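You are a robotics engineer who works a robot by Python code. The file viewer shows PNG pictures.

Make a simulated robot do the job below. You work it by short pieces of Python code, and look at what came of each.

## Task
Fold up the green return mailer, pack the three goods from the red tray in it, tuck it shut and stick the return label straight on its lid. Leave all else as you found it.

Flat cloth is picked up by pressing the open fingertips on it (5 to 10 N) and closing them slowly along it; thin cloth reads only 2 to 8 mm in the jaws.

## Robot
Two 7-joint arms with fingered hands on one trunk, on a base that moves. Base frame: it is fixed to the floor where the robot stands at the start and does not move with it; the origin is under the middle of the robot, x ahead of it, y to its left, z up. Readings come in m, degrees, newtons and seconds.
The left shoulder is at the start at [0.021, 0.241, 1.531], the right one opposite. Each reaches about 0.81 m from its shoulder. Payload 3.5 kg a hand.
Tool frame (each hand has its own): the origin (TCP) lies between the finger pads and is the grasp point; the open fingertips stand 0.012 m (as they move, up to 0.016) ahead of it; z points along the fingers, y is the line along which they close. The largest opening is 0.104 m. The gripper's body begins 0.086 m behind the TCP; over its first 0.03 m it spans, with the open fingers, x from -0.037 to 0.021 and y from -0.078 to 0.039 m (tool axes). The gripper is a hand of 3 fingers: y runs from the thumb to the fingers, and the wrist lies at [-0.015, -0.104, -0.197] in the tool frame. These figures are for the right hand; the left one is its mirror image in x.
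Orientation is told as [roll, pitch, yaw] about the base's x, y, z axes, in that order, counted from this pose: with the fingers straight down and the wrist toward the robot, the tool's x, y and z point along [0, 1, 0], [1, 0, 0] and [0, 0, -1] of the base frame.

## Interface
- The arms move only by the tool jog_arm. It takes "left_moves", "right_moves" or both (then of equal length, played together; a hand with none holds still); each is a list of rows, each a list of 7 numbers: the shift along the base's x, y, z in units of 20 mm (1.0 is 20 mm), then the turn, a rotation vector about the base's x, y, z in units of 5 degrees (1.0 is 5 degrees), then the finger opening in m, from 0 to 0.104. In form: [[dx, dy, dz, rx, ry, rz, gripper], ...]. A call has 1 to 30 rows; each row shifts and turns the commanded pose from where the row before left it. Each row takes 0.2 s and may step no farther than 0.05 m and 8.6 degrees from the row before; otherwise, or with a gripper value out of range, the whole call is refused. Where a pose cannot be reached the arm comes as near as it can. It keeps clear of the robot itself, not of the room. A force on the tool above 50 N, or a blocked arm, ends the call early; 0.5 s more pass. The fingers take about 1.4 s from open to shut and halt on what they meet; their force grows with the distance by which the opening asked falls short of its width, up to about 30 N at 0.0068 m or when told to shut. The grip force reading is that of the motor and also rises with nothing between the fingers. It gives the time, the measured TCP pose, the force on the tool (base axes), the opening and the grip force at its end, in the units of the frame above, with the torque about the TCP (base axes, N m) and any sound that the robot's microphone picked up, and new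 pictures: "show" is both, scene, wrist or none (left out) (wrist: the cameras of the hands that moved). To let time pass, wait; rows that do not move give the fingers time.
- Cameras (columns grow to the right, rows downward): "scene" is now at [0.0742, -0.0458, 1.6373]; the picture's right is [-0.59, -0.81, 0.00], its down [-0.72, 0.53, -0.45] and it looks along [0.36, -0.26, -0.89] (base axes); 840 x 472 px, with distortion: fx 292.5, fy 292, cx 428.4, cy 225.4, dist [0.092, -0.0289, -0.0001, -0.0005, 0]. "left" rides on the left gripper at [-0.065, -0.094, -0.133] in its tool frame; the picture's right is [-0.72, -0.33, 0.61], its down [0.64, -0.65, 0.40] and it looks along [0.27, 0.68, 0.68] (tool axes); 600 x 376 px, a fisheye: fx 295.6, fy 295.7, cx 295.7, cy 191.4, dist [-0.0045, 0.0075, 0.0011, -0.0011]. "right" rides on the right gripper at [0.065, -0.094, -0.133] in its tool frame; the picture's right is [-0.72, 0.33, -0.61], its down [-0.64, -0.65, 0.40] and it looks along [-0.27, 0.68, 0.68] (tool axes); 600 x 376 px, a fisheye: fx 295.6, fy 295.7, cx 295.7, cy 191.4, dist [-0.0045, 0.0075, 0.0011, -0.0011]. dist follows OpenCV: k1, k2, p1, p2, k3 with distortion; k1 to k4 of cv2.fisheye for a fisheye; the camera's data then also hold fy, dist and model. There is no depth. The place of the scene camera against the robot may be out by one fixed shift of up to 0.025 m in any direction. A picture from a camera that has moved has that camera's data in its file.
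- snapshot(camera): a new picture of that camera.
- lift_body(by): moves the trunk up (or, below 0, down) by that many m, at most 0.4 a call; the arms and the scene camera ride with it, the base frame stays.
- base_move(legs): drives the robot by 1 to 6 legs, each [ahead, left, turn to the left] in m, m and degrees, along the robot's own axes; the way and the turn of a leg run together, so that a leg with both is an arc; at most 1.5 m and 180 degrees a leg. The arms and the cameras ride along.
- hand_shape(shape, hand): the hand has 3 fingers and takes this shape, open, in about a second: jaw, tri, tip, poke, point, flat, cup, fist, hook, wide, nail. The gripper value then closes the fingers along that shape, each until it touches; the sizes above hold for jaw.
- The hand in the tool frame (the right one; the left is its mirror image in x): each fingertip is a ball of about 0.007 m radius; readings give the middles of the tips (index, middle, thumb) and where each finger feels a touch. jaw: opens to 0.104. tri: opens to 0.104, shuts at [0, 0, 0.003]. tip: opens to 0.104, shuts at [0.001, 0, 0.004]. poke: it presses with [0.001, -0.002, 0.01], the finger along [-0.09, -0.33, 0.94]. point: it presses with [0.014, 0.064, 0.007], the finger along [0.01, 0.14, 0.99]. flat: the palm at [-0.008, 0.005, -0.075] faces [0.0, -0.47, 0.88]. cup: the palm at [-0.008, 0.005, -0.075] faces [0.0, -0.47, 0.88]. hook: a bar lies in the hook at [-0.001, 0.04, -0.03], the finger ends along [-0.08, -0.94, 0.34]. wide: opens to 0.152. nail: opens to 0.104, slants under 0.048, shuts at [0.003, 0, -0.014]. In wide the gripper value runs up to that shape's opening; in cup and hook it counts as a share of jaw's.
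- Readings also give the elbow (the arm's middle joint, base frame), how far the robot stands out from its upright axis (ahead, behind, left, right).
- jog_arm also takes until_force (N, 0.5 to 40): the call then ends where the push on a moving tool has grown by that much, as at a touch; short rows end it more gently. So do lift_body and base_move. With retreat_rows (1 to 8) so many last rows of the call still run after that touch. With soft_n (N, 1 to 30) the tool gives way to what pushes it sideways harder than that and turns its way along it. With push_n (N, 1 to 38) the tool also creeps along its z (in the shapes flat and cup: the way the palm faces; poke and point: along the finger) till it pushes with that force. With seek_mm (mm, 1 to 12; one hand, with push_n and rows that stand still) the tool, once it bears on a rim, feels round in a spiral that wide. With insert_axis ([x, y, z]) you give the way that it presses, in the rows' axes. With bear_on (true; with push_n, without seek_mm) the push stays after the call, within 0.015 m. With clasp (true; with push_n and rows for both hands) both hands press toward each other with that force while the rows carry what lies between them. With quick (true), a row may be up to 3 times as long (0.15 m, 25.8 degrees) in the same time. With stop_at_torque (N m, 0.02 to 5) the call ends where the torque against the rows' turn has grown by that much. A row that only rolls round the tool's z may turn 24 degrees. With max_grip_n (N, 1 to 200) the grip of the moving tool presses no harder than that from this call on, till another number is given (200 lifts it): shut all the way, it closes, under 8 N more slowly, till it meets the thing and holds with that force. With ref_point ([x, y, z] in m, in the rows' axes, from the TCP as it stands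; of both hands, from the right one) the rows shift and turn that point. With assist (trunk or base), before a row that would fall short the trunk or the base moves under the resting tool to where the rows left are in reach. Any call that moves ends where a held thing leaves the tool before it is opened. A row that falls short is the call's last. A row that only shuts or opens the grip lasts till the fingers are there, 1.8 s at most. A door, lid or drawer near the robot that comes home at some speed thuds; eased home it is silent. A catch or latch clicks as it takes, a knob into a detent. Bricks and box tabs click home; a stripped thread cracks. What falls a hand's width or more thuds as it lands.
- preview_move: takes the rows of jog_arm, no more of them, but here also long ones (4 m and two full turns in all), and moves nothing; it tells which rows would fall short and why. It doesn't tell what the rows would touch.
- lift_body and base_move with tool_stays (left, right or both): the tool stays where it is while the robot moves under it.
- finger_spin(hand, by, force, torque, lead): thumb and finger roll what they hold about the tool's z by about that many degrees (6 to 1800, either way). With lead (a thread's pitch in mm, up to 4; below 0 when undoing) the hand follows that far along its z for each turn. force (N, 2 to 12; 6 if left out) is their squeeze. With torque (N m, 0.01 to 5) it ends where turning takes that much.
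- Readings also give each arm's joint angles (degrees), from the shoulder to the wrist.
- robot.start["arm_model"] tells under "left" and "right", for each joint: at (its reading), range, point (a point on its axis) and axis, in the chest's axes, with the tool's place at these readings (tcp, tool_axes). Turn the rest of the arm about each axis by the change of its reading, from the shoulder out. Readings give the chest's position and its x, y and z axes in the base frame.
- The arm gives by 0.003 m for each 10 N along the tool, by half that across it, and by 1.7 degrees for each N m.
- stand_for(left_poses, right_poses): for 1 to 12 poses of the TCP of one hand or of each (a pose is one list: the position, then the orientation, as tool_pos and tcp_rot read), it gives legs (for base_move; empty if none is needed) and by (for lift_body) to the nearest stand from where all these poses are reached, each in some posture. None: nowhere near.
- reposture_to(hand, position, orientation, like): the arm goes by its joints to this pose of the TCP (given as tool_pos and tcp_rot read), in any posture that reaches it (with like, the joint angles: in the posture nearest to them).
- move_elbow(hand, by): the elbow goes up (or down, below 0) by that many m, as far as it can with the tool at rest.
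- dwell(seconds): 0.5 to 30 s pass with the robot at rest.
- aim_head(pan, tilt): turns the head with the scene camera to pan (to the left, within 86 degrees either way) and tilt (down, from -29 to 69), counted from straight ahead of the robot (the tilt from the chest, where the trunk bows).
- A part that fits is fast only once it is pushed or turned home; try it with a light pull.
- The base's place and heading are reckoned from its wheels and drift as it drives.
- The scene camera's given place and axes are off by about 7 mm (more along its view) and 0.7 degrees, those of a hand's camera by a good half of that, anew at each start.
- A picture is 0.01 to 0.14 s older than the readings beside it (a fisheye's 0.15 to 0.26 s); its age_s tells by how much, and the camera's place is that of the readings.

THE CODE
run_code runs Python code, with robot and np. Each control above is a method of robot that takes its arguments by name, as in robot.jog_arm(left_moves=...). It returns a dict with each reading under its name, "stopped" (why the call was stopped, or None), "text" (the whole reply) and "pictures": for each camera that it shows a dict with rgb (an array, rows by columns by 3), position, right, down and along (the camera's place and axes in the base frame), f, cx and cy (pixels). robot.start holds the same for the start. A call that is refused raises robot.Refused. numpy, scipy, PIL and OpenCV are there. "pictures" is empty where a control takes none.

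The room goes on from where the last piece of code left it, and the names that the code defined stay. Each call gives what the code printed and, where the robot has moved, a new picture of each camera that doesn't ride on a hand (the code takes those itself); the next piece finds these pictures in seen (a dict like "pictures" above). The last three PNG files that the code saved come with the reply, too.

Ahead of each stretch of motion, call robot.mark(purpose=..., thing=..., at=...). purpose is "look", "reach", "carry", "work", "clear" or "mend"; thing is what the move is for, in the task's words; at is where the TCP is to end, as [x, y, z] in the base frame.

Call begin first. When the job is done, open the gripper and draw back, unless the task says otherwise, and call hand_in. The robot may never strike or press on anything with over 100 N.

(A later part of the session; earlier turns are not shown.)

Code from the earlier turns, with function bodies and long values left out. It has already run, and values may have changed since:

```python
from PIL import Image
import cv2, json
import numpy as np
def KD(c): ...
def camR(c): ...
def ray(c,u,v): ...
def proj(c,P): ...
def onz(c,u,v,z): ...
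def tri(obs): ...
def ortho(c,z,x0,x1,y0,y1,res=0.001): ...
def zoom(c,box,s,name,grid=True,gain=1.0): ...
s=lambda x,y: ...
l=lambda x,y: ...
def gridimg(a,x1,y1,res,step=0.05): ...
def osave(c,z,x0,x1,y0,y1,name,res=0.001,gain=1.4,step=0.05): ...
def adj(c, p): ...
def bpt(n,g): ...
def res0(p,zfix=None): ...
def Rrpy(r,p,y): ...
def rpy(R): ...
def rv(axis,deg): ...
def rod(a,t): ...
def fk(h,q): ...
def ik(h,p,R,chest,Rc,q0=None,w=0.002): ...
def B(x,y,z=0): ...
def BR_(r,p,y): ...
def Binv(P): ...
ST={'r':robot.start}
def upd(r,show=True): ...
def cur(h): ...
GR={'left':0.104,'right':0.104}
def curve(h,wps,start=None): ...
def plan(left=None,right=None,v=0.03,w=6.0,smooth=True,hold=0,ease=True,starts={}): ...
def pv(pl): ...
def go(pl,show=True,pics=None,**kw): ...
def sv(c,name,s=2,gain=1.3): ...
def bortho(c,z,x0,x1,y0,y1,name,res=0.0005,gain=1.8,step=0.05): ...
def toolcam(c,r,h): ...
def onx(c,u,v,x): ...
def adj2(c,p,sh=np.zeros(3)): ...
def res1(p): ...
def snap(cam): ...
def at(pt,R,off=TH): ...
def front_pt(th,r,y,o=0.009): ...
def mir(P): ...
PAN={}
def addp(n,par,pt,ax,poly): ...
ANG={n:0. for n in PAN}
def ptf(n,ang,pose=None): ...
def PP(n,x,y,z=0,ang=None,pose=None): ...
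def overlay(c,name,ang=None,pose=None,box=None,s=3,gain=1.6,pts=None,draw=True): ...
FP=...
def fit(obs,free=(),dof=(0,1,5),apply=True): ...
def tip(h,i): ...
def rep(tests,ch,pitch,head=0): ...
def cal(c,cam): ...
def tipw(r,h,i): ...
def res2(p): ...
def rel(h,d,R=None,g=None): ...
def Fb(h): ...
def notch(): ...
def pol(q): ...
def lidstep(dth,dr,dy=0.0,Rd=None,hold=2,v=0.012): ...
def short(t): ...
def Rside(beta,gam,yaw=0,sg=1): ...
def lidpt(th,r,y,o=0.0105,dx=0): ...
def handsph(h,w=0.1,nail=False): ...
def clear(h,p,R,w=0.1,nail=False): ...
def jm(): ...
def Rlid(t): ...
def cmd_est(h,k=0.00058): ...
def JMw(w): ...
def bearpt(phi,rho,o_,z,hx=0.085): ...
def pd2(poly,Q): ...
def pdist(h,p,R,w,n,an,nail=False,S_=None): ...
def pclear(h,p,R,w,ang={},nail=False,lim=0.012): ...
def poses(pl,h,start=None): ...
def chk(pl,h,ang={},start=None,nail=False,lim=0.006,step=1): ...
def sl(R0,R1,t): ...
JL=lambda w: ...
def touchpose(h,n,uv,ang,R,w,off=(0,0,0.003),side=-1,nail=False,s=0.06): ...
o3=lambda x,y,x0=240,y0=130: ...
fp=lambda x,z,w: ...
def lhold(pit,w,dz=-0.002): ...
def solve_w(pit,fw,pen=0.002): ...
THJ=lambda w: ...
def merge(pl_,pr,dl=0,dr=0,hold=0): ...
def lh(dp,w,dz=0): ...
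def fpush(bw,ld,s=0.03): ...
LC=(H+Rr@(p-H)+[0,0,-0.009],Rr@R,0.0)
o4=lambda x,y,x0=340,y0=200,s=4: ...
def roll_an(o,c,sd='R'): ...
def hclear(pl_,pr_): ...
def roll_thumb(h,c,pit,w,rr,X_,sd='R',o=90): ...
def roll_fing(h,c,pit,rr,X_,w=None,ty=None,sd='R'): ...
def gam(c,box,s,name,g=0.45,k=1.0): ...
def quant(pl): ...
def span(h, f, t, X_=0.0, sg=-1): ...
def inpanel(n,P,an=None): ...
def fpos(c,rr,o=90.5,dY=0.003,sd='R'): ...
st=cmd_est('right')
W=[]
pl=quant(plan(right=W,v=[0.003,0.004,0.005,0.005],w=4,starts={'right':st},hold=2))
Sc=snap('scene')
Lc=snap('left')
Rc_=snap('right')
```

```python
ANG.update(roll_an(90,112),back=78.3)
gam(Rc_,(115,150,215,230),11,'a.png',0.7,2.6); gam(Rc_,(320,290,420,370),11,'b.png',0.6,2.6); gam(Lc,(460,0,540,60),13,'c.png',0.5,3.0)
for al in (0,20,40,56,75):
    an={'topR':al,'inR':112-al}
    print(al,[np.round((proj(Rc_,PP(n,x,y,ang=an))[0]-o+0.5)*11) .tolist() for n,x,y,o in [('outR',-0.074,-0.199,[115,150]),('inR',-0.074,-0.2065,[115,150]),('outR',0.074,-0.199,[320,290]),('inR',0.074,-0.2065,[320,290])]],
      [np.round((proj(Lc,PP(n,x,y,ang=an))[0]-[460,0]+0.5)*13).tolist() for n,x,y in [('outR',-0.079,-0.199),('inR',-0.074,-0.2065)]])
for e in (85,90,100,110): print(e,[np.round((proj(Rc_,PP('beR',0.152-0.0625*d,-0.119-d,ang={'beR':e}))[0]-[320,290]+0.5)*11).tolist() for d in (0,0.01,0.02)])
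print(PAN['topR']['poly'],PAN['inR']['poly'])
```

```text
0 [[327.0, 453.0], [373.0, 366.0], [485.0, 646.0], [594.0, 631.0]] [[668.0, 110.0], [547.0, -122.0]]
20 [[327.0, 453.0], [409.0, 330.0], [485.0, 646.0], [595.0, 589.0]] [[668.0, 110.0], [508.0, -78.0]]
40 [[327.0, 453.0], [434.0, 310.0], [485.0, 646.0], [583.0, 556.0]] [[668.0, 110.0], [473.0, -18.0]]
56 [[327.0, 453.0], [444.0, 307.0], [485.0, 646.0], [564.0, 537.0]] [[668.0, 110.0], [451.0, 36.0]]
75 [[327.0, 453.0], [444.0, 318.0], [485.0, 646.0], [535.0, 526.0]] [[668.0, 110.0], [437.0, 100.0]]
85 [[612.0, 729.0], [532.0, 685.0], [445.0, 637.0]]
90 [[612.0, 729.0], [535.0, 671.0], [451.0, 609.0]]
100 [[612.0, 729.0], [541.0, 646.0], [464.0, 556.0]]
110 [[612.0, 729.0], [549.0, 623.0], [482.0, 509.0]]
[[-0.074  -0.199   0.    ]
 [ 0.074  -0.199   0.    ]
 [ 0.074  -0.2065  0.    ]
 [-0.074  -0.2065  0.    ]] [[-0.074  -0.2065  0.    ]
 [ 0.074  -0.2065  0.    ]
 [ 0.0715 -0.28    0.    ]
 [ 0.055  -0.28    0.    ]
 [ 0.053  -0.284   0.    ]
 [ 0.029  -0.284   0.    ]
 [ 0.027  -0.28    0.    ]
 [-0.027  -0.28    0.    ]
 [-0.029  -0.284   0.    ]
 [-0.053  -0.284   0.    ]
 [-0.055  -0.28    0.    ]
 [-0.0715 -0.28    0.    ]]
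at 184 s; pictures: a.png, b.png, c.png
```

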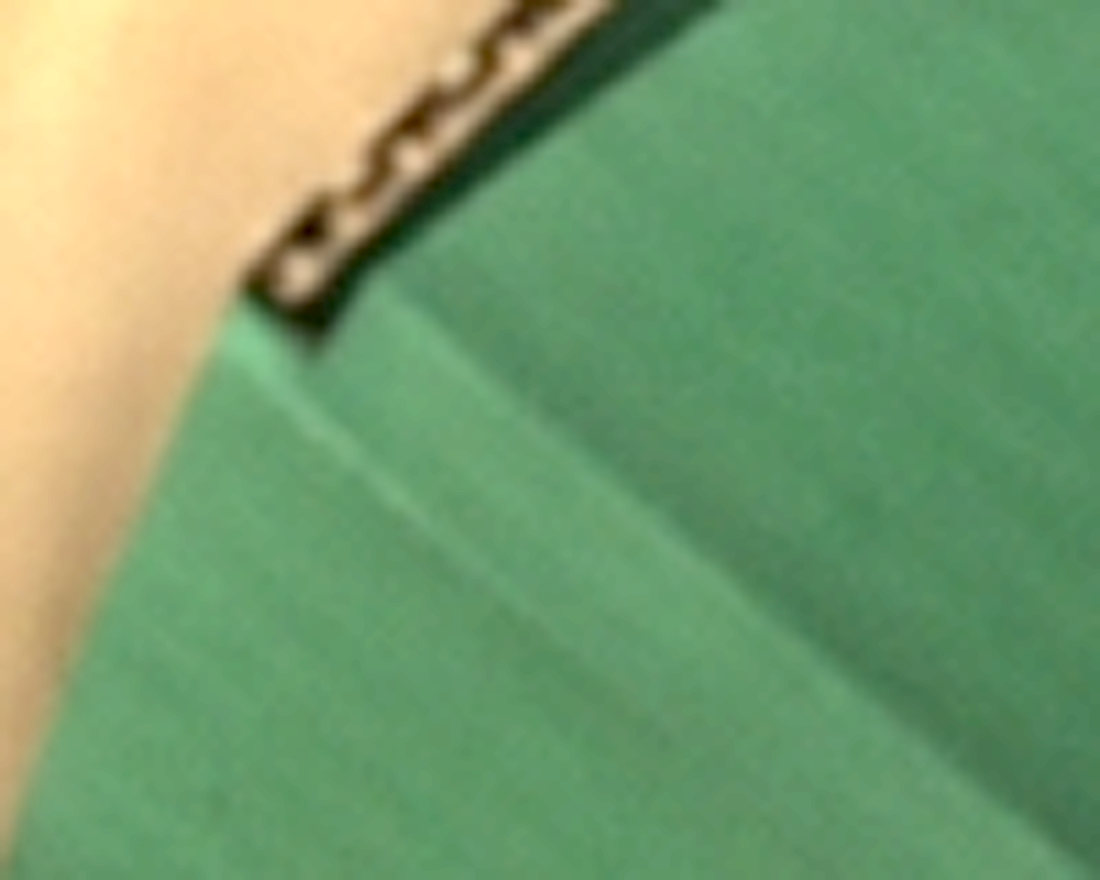

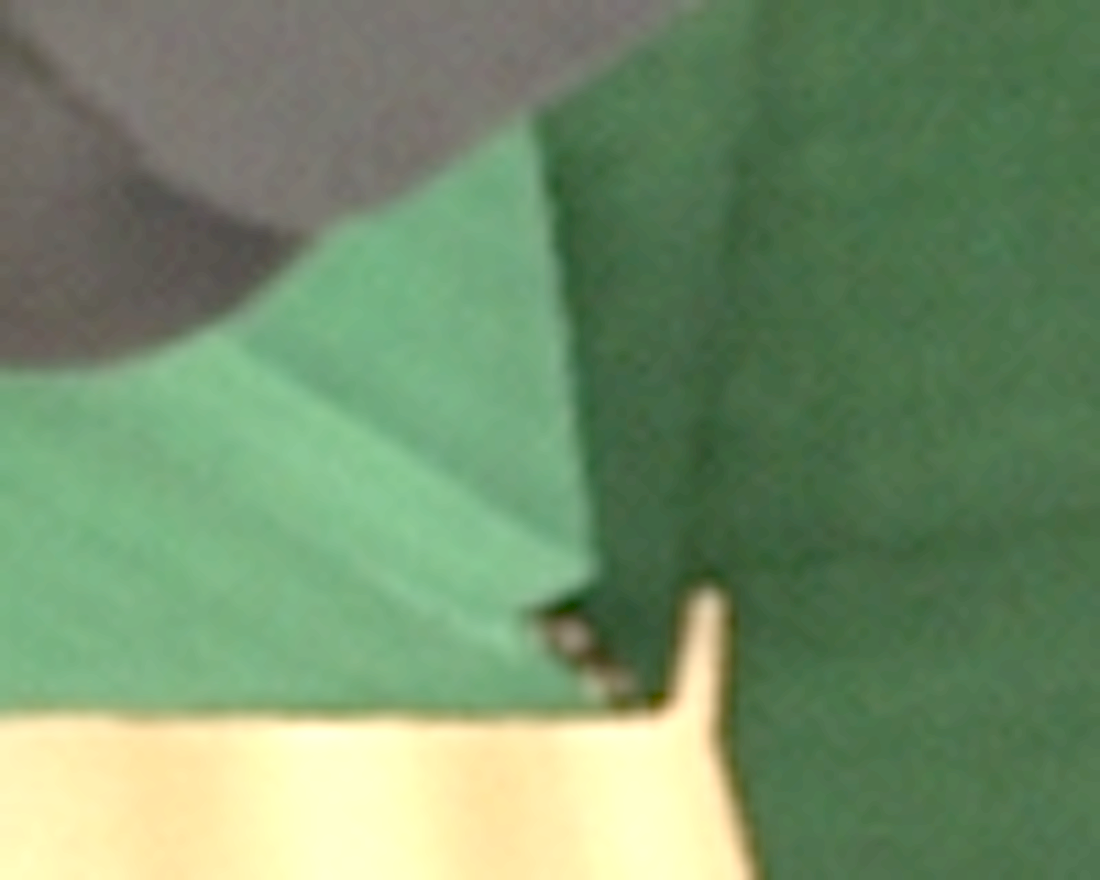

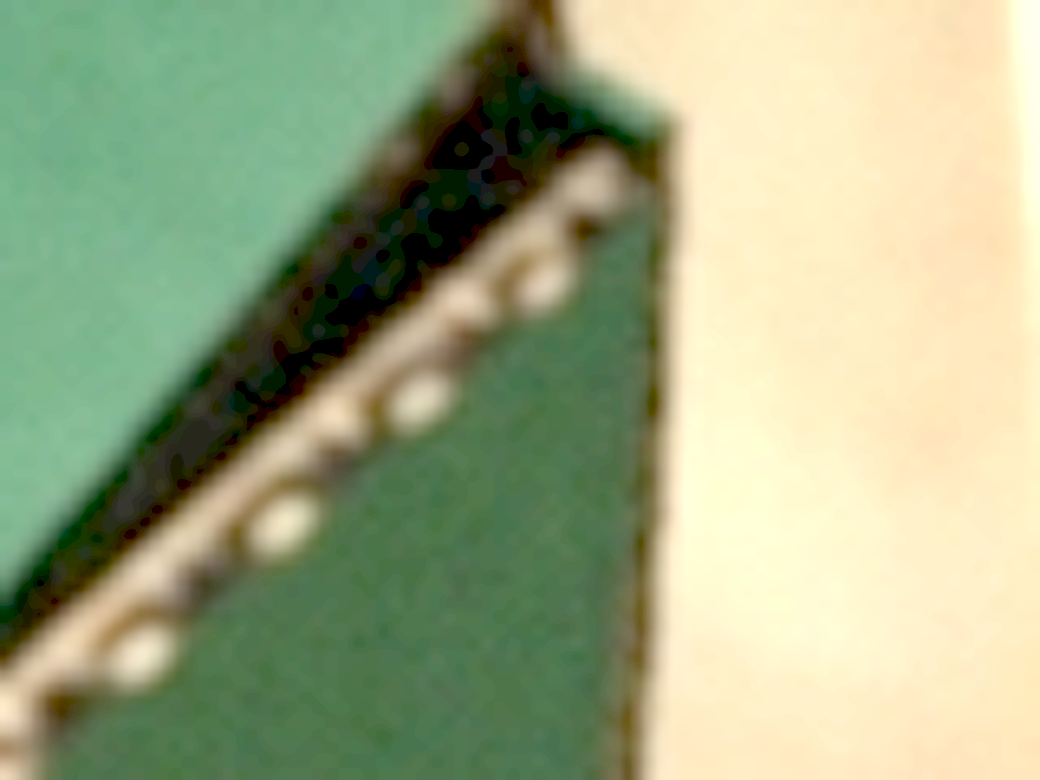

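```python
def backang(c,uv): 
    a0=ANG['back']; f=lambda a:np.linalg.norm(proj(c,PP(*FP['ftL'],ang={'back':a}))[0]-uv); A=np.arange(70,95,0.1); return A[np.argmin([f(a) for a in A])]
RC=W[-1]; S0=Sc
up=span('right',fpos(107,0.067),(-0.1305,0.064),0.003); up=(at(up[0]+up[1]@JMw(up[2]),RC[1],JMw(0.068)),RC[1],0.068)
dn=(RC[0],RC[1],0.0636)
pl=quant(plan(right=[up,dn,up,dn],v=0.007,starts={'right':RC},hold=2,smooth=True)); print(np.round(pl['right_moves'],3)[:,[2,6]].tolist())
robot.mark(purpose='work',thing='right inner wall of the mailer',at=list(dn[0]))
r=go(pl); print(Fb('left'),Fb('right'),[np.round(Binv(tip(h,i)),4) for h in ('right',) for i in range(3)])
Sc=snap('scene'); Lc=snap('left'); Rc_=snap('right')
a=np.hstack([cv2.resize(c['rgb'][140:260,360:470],None,fx=5,fy=5,interpolation=cv2.INTER_CUBIC) for c in (S0,Sc)]); Image.fromarray(np.clip(a*1.8,0,255).astype(np.uint8)).save('a.png')
overlay(Rc_,'b.png',s=2,gain=2)
```

```text
[[0.3, 0.067], [0.462, 0.067], [0.277, 0.067], [0.092, 0.067], [-0.225, 0.067], [-0.462, 0.067], [-0.383, 0.067], [0.0, 0.067], [0.383, 0.067], [0.462, 0.067], [0.225, 0.067], [-0.092, 0.067], [-0.277, 0.064], [-0.462, 0.064], [-0.3, 0.064], [0.0, 0.064], [0.0, 0.064]]
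stopped: None | t 188.0
left pos [0.5395, -0.0205, 0.8246] box [-0.0782  0.0393  0.0213] rot [-0.6, 13.6, -34.2] F [-0.1, 0.6, 16.4] T [-0.07, -0.04, -0.01] w 0.0065 gf 30.1 q [20.8, 13.7, -50.4, 100.9, 15.5, -78.5, 18.6]
right pos [0.5343, -0.1709, 0.8629] box [ 0.0014 -0.0884  0.0596] rot [-0.3, -1.6, 56.3] F [0.1, 0.8, 13.5] T [0.35, -0.24, 0.01] w 0.0622 gf 1.7 q [66.9, 50.3, -108.7, 116.4, 27.8, -31.1, 39.8]
  > left_mean force: [0.65, 0.0, 16.14]
  > left_touch: [[-0.0051, -0.0003, 0.0032], [0.0071, 0.0012, 0.0042], [0.0003, -0.0028, 0.0005]]
  > right_mean force: [-0.59, -0.51, 14.65]
  > right_touch: [[0.0063, 0.0346, 0.0077], [-0.0119, 0.0369, 0.0091], [-0.0003, -0.0343, 0.0034]]
  > right joints allow a turn about the tool's z of: [100.0, -20.0]
[ 0.5394  0.3627 16.14  ] [-0.205  -0.7524 14.65  ] [array([-0.0047, -0.0519,  0.0568]), array([ 0.0118, -0.0494,  0.0574]), array([ 0.0017, -0.1282,  0.0553])]
at 188 s; pictures: scene, a.png, b.png
```

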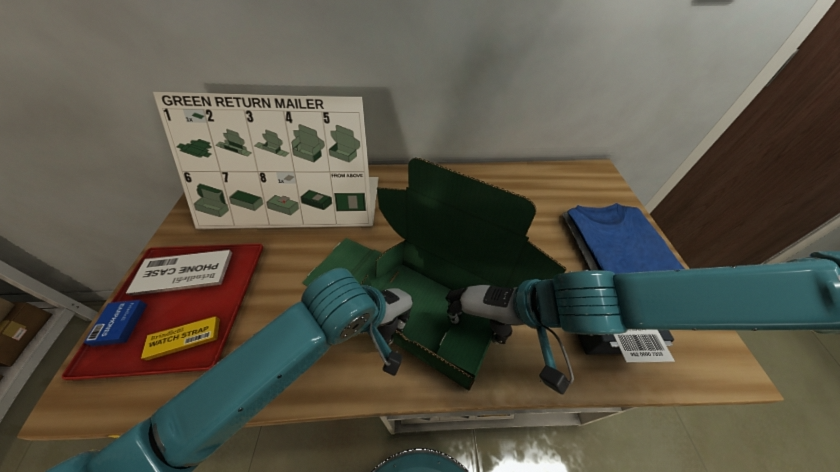

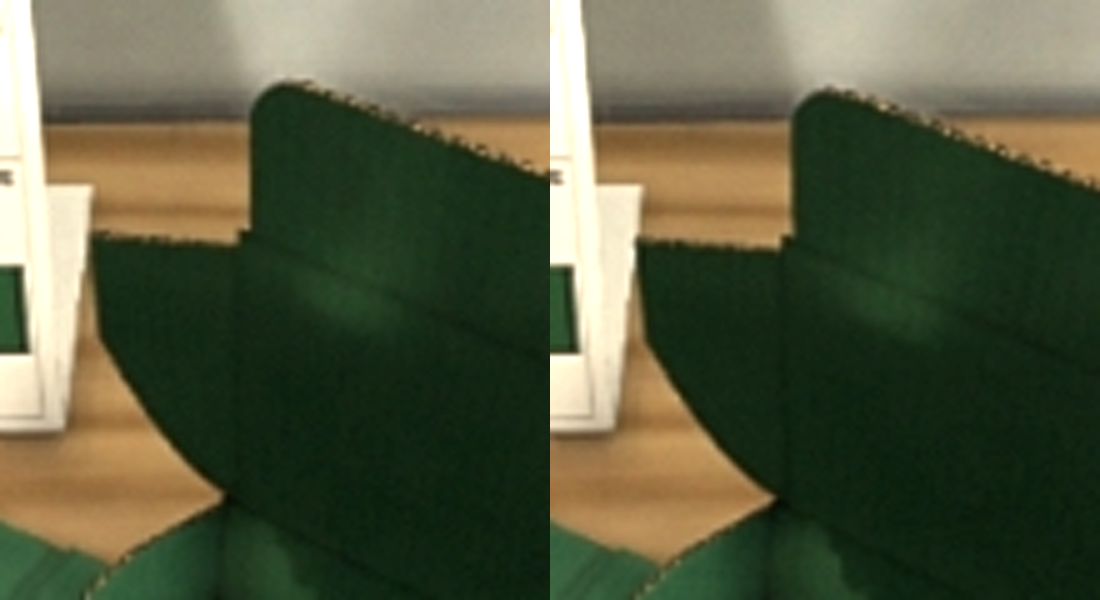

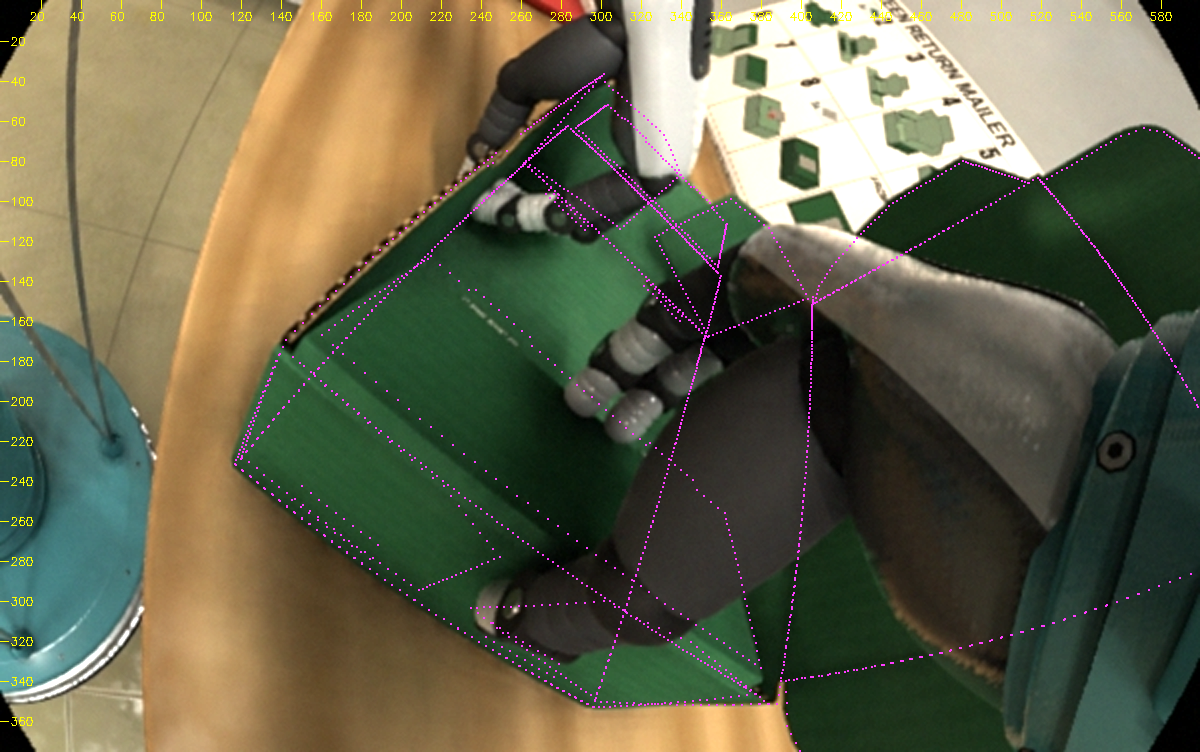

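```python
def rollpose(c,rr,ty=-0.1305,dz=0.0):
    f=fpos(c,rr); return span('right',f,(ty,f[1]+0.002+dz),0.003)
W=[rollpose(136,0.066),rollpose(123,0.066),rollpose(142,0.065)]
for p,R,w in W: print(np.round(Binv(p),3),rpy(R),round(w,3))
pl=quant(plan(right=W,v=0.006,starts={'right':dn},hold=2)); RC=W[-1]; S0=Sc
r=go(pl); print(Fb('left'),Fb('right'),[np.round(Binv(tip(h,i)),4) for h in ('right',) for i in range(3)])
Sc=snap('scene'); Lc=snap('left'); Rc_=snap('right'); ANG.update(roll_an(90,130),back=80)
a=np.hstack([cv2.resize(c['rgb'][140:260,360:470],None,fx=5,fy=5,interpolation=cv2.INTER_CUBIC) for c in (S0,Sc)]); Image.fromarray(np.clip(a*1.8,0,255).astype(np.uint8)).save('a.png')
overlay(Rc_,'b.png',s=2,gain=2); overlay(Lc,'c.png',box=(280,0,580,150),s=4,gain=2.6)
```

```text
[ 0.    -0.095  0.043] [-0.      0.2388 56.0806] 0.058
[ 0.    -0.091  0.056] [ 0.      0.216  56.0806] 0.066
[ 0.    -0.097  0.038] [-0.      0.2569 56.0806] 0.053
stopped: None | t 190.7
left pos [0.5393, -0.0203, 0.8246] box [-0.0785  0.0394  0.0213] rot [-0.7, 13.5, -34.2] F [1.2, 0.0, 14.8] T [-0.05, -0.09, 0.01] w 0.0065 gf 29.8 q [20.8, 13.7, -50.4, 100.9, 15.4, -78.4, 18.6]
right pos [0.5319, -0.1723, 0.8598] box [ 0.0002 -0.0909  0.0565] rot [-0.6, -1.7, 56.4] F [0.9, -1.2, 33.8] T [0.4, -0.3, -0.02] w 0.0558 gf 14.0 q [65.5, 50.4, -108.0, 116.0, 26.6, -30.9, 39.5]
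  > left_mean force: [1.38, -0.06, 15.39]
  > left_touch: [[-0.0055, -0.0004, 0.0024], [0.0076, 0.0009, 0.0052], [-0.0005, -0.0029, 0.0]]
  > right_mean force: [-0.22, -2.15, 35.15]
  > right_touch: [[0.0071, 0.0337, 0.0078], [-0.0137, 0.0357, 0.0087], [-0.0013, -0.0319, 0.0026]]
  > right joints allow a turn about the tool's z of: [100.0, -20.0]
[ 1.1786  0.7203 15.39  ] [ 1.0172 -1.9069 35.15  ] [array([-0.0062, -0.0546,  0.0548]), array([ 0.0112, -0.0528,  0.0553]), array([ 0.0012, -0.1274,  0.0532])]
at 191 s; pictures: scene, a.png, b.png, c.png
```

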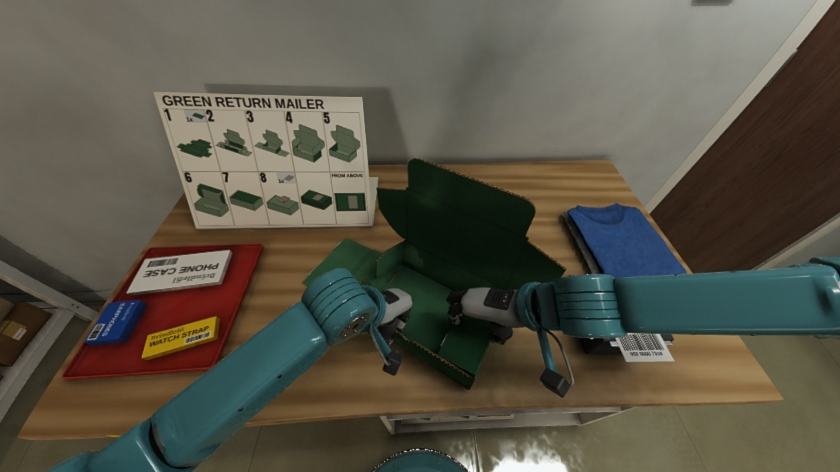

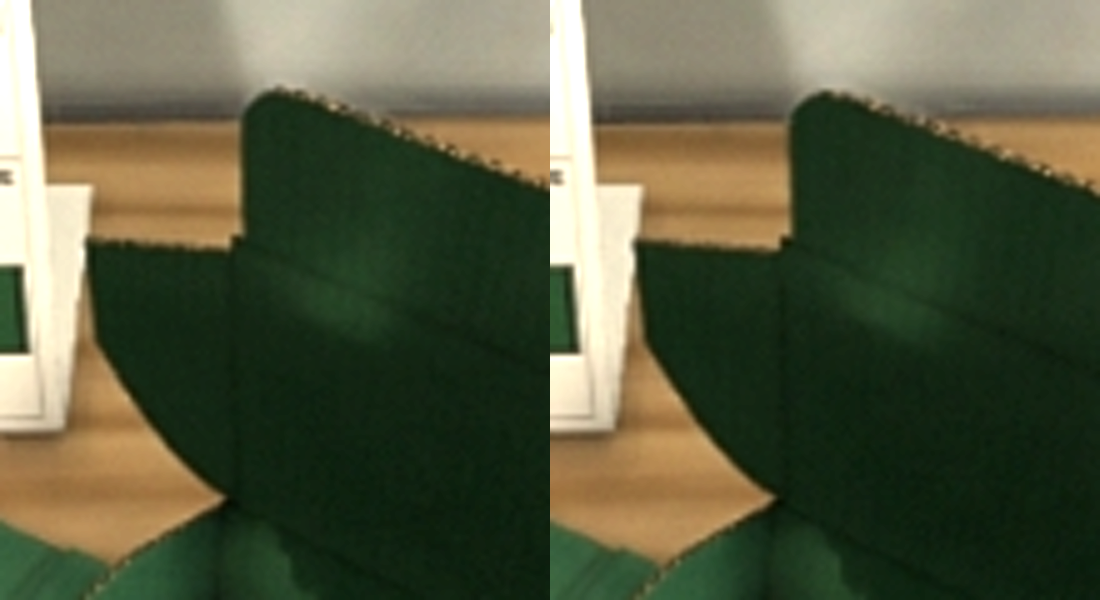

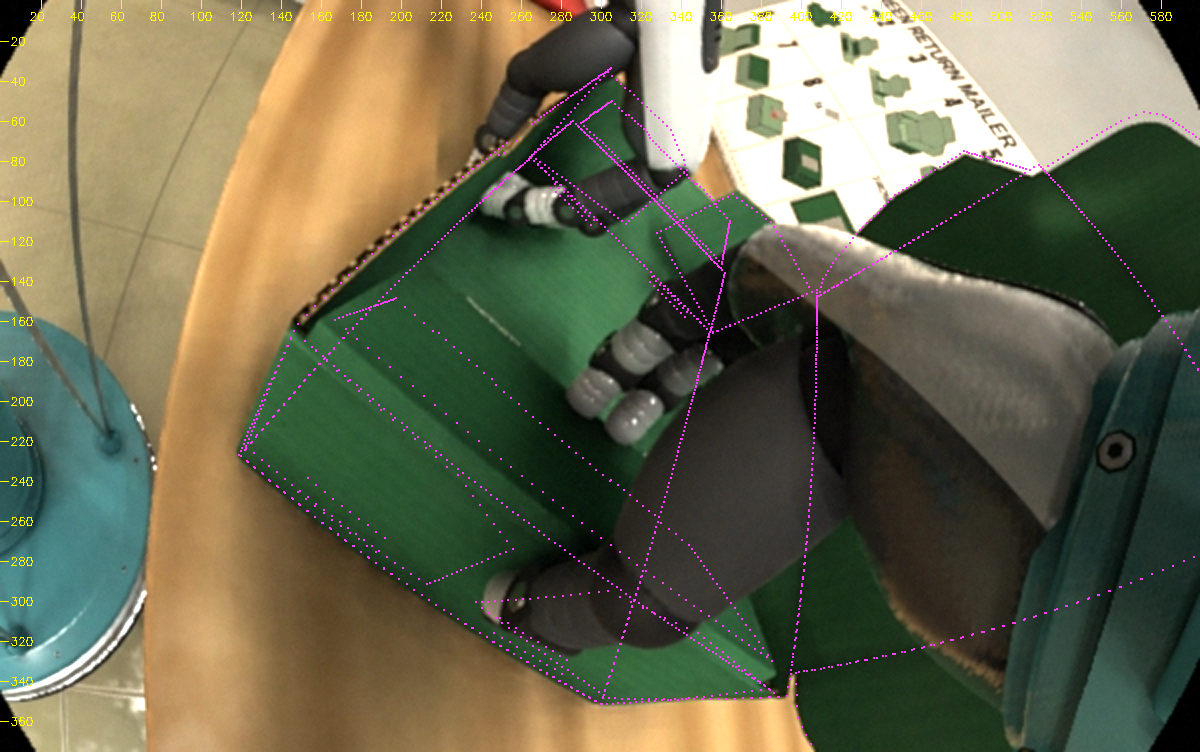

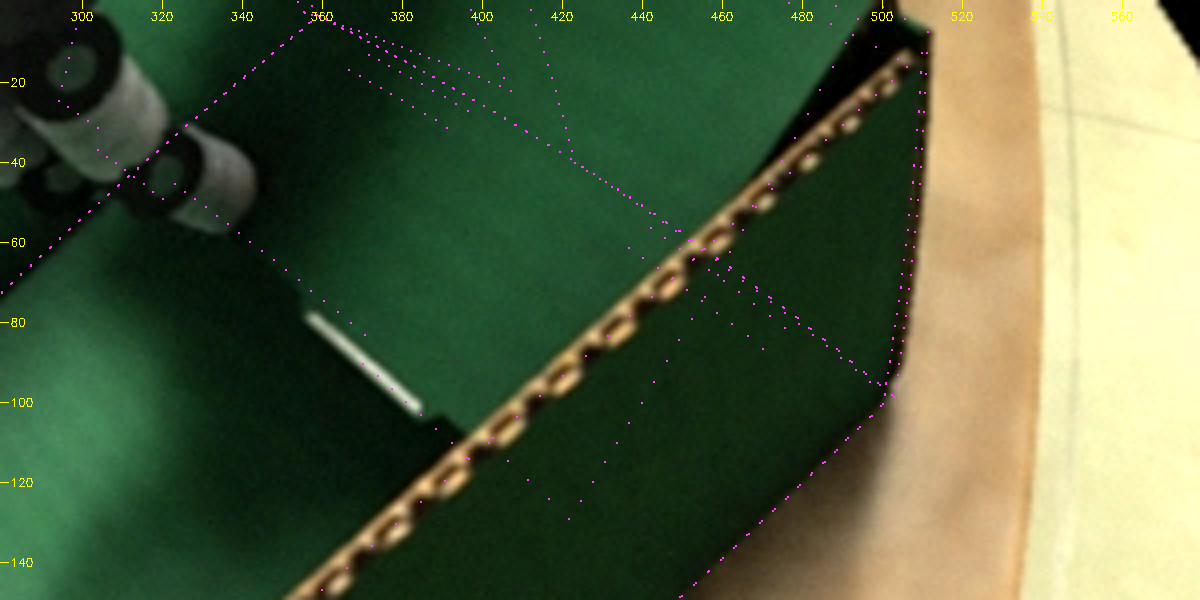

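```python
ANG.update(roll_an(90,119),back=79.3,front=79,beL=68,feL=68)
easeR=rollpose(123,0.066)
pr=plan(right=[easeR],v=0.007,starts={'right':RC}); 
wl=[(B(-0.079,0.04,0.0235),BR_(0,13,0),0.008),(B(-0.086,0.04,0.034),BR_(0,3,0),0.045),(B(-0.088,0.046,0.092),BR_(0,-5,3),0.075),(B(-0.048,0.118,0.125),BR_(0,-10,14),0.104)]
pl_=plan(left=wl,v=[0.006,0.005,0.025,0.03],starts={'left':LC}); chk(pl_,'left',start=LC,lim=0.004)
pl=quant(merge(pl_,pr,dl=1)); pv(pl); print(np.round([x[6] for x in pl['left_moves']],3))
robot.mark(purpose='mend',thing='front and back walls of the mailer',at=list(wl[-1][0]))
r=go(pl); RC=easeR; print(Fb('right'))
r=upd(robot.hand_shape(shape='wide',hand='left')); GR['left']=0.152; print(r['left_fingertips'],[np.round(Binv(tip('left',i)),4) for i in range(3)])
Sc=snap('scene'); Lc=snap('left'); Rc_=snap('right')
overlay(Sc,'a.png',box=(280,150,600,420),s=4,gain=2.0); overlay(Lc,'c.png',s=2,gain=2.2); overlay(Rc_,'b.png',s=2,gain=2)
```

```text
0 [-0.078  0.039  0.018] 0.003 {'front': (-0.0088, 32), 'table': 0.008}
   1 [-0.079  0.04   0.023] 0.008 {'front': (-0.0069, 33), 'table': 0.013}
   2 [-0.081  0.04   0.027] 0.021 {'front': (0.0005, 33)}
12 rows: every row is in reach
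left fingertips at the last pose, as now bent (base frame): [[0.61, 0.024, 0.927], [0.615, 0.038, 0.929], [0.6, 0.033, 0.926]]
right fingertips at the last pose, as now bent (base frame): [[0.548, -0.139, 0.858], [0.563, -0.147, 0.858], [0.513, -0.204, 0.86]]
[0.    0.    0.008 0.021 0.034 0.048 0.059 0.071 0.081 0.09  0.099 0.104]
stopped: None | t 193.7
left pos [0.6082, 0.0312, 0.9278] box [-0.0501  0.1205  0.1245] rot [0.1, -10.1, -19.9] F [-0.1, -0.1, 0.3] T [0.0, 0.0, 0.01] w 0.1015 gf 0.1 q [14.9, 21.6, -39.4, 120.5, 3.6, -71.4, 28.2]
right pos [0.5347, -0.1717, 0.8628] box [ 0.0022 -0.0888  0.0595] rot [-0.3, 0.0, 56.1] F [0.8, 0.3, 1.2] T [0.07, -0.08, -0.02] w 0.0642 gf 0.1 q [67.2, 49.6, -108.5, 116.5, 29.5, -33.0, 38.8]
  > right_touch: [-, [-0.0118, 0.036, 0.0089], [-0.0015, -0.0349, 0.0034]]
  > left joints allow a turn about the tool's z of: [240.0, -50.0]
  > right joints allow a turn about the tool's z of: [100.0, -20.0]
[0.4965 0.6954 1.2   ]
stopped: None | t 194.6
left pos [0.6077, 0.031, 0.9276] box [-0.0504  0.1201  0.1243] rot [0.1, -10.1, -19.9] F [0.6, -0.2, -0.3] T [0.0, 0.01, 0.0] w 0.1511 gf 0.1 q [14.8, 21.5, -39.5, 120.6, 3.5, -71.4, 28.2]
right pos [0.5346, -0.1717, 0.8627] box [ 0.0021 -0.0889  0.0594] rot [-0.4, -0.2, 55.9] F [0.4, 0.2, 2.3] T [0.07, -0.07, -0.03] w 0.0634 gf 0.0 q [67.1, 49.6, -108.5, 116.5, 29.5, -33.0, 38.8]
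  > right_touch: [-, [-0.0112, 0.0372, 0.0087], [-0.0021, -0.0354, 0.0019]]
[[-0.0062, 0.0817, -0.0144], [0.0109, 0.0819, -0.0125], [0.0005, -0.0832, -0.0143]] [array([0.0267, 0.1329, 0.1528]), array([0.0231, 0.1497, 0.151 ]), array([-0.1324,  0.1001,  0.1238])]
at 195 s; pictures: scene, a.png, c.png, b.png
```

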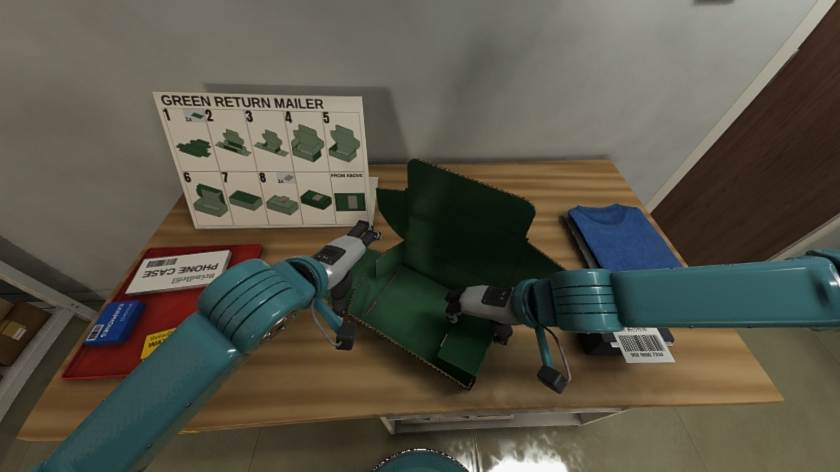

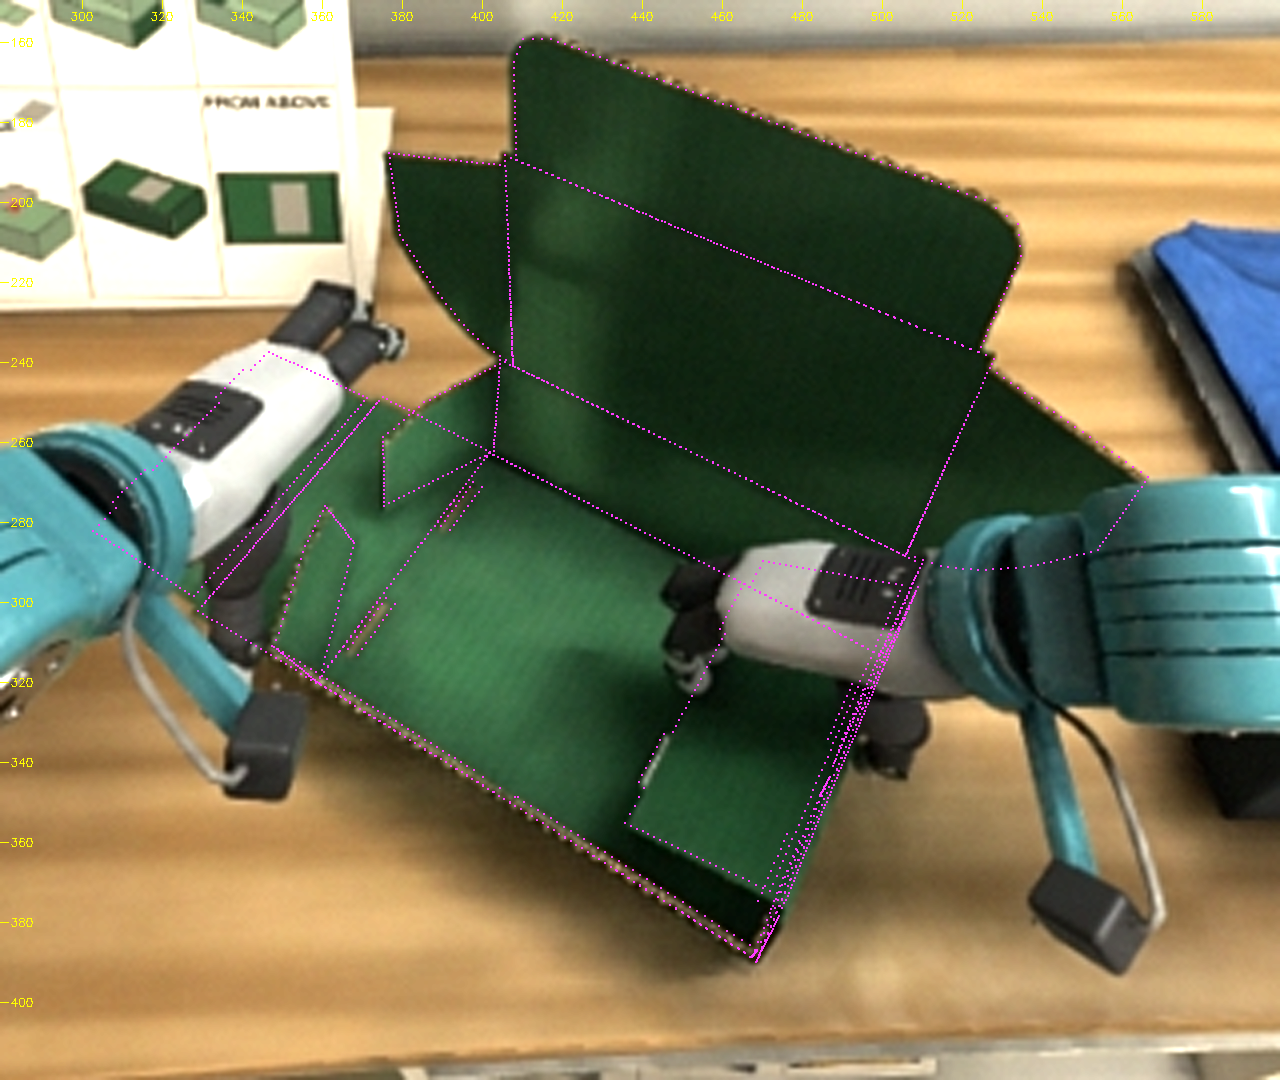

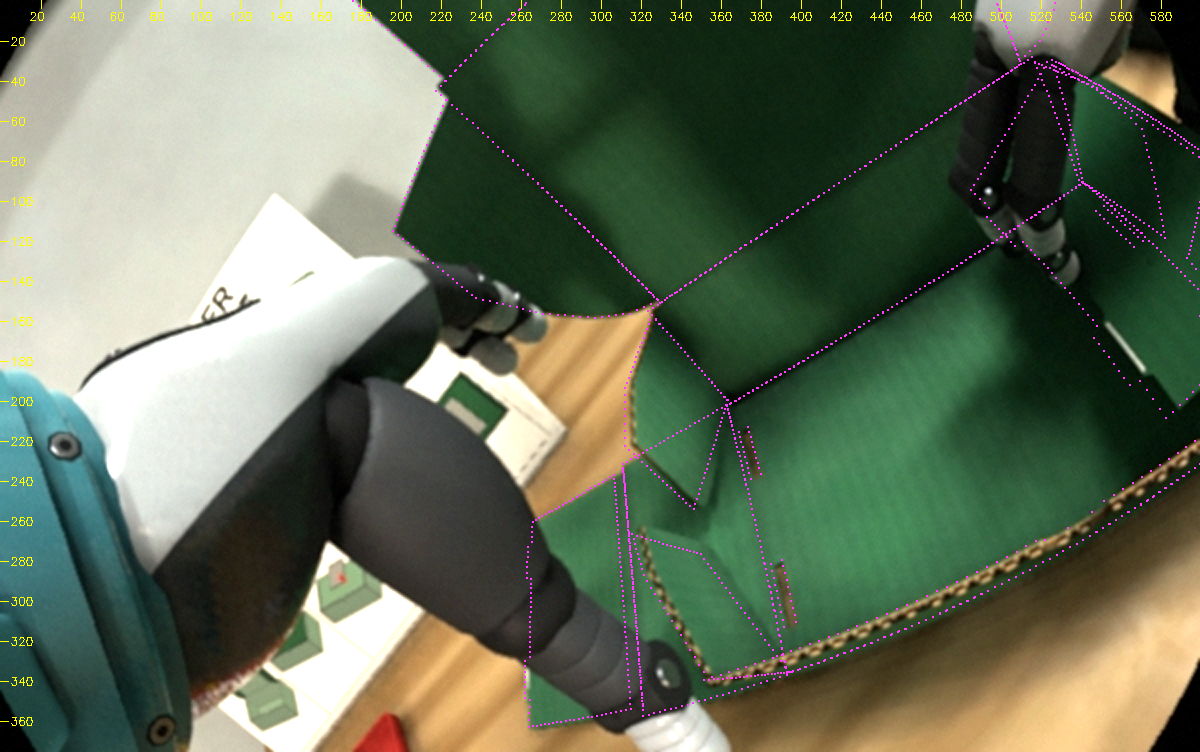

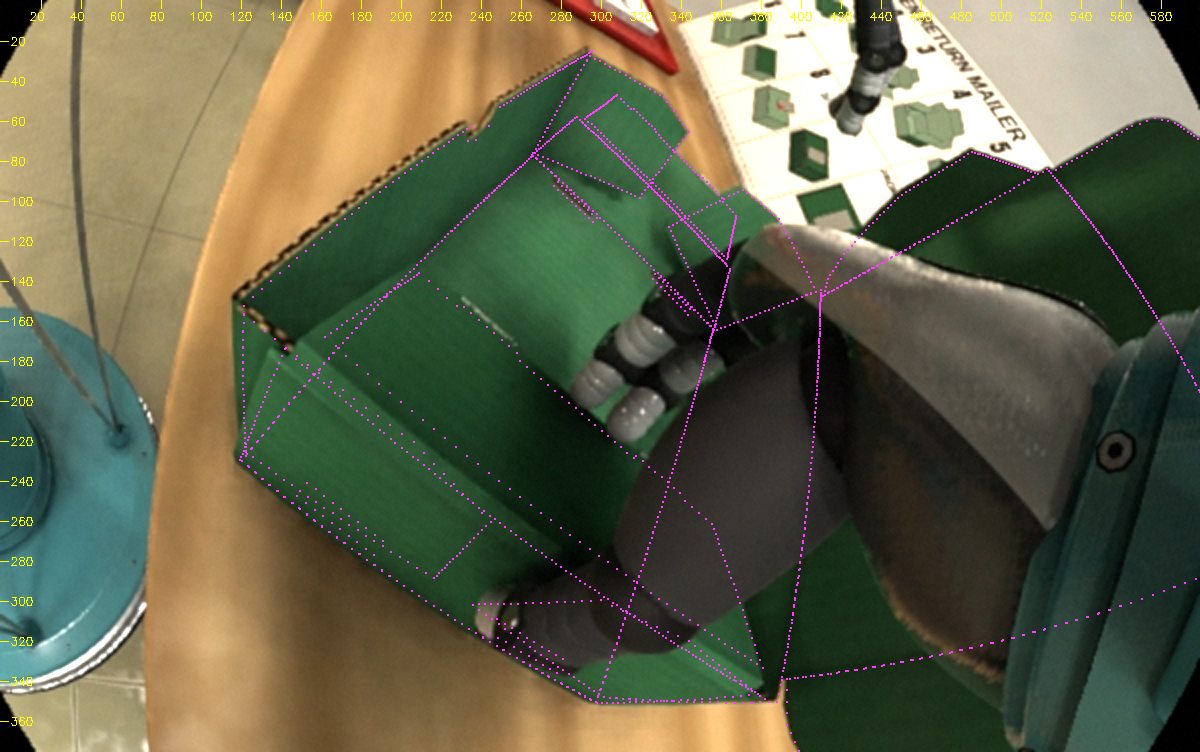

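```python
def span3(f,t,zt):
    f=B(*f); t=B(*t); y=(f-t); L=np.linalg.norm(y); y/=L; z=np.array([0,0,-1.]); z=z-(z@y)*y; z/=np.linalg.norm(z); R=np.stack([np.cross(y,z),y,z],1)
    return ((f+t)/2-R@[0.0012,0,zt],R,L-0.014)
fit([(Lc,'eb0L',347,252),(Lc,'ebL',316,221),(Lc,'efL',320,264),(Lc,'fwL',353,341),(Sc,'ebL',*o4(385,441,280,150)),(Sc,'eb0L',*o4(384,507,280,150))],free=['beL','feL','front'],dof=())
def earpt(bw,rho): 
    x=0.149-(rho-0.048)*0.51 if rho>0.048 else 0.152-0.0625*rho
    Rp,t=ptf('beL',{**ANG,'back':bw}); return Binv(t+Rp@np.array([x,0.119+rho,-0.00125]))
print([np.round(earpt(b,0.053),4) for b in (79.3,85,90)])
e=earpt(79.3,0.053)
A1=span3((e[0]-0.001,e[1],e[2]+0.018),(-0.108,0.105,0.069),-0.008); print(np.round(Binv(A1[0]),3),rpy(A1[1]),A1[2])
pl=quant(plan(left=[A1],v=0.016,hold=1)); pv(pl)
robot.mark(purpose='mend',thing='front and back walls of the mailer',at=list(A1[0]))
r=go(pl); print(r['left_fingertips'],[np.round(Binv(tip('left',i)),4) for i in range(3)])
Lc=snap('left'); Rc_=snap('right'); overlay(Lc,'c.png',box=(180,90,480,376),s=3,gain=2.2); overlay(Rc_,'b.png',box=(220,0,460,140),s=5,gain=2)
```

```text
pose [0. 0. 0. 0. 0. 0.] {'beL': np.float64(70.3), 'feL': np.float64(72.2), 'front': np.float64(77.9)}
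res [[1.4, 1.6], [-2.1, 0.5], [-0.8, -0.9], [-1.1, 0.3], [0.2, -0.1], [0.6, 0.5]]
{'c': array([ 0.5825, -0.0968,  0.8033]), 'yaw': np.float64(-33.919357514770915)}
[array([0.0425, 0.138 , 0.076 ]), array([0.0351, 0.138 , 0.072 ]), array([0.029, 0.138, 0.068])]
[-0.032  0.121  0.074] [  0.      -9.2596 -21.4697] 0.14110515887667502
6 rows: every row is in reach
left fingertips at the last pose, as now bent (base frame): [[0.694, -0.014, 0.905], [0.701, 0.002, 0.903], [0.545, 0.051, 0.879]]
stopped: None | t 196.3
left pos [0.6221, 0.0222, 0.8775] box [-0.0335  0.1208  0.0742] rot [-0.1, -9.0, -21.3] F [-0.7, -0.9, 0.4] T [-0.02, 0.03, 0.02] w 0.1412 gf 0.1 q [15.9, 20.5, -41.9, 109.3, 3.8, -61.8, 27.9]
right pos [0.5343, -0.172, 0.8623] box [ 0.002  -0.0893  0.059 ] rot [-0.3, -0.1, 55.9] F [-1.1, -1.4, 2.4] T [0.05, -0.05, -0.01] w 0.0617 gf 0.0 q [67.2, 49.7, -108.5, 116.6, 29.5, -33.1, 38.9]
  > right_touch: [[0.0055, 0.0379, 0.0077], [-0.011, 0.0374, 0.0079], [-0.0004, -0.0344, 0.0022]]
  > left joints allow a turn about the tool's z of: [220.0, -40.0]
[[-0.0062, 0.0764, -0.009], [0.0114, 0.0778, -0.0087], [-0.0001, -0.0775, -0.0101]] [array([0.0401, 0.131 , 0.0951]), array([0.0377, 0.1485, 0.0949]), array([-0.1097,  0.1037,  0.0721])]
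at 196 s; pictures: scene, c.png, b.png
```

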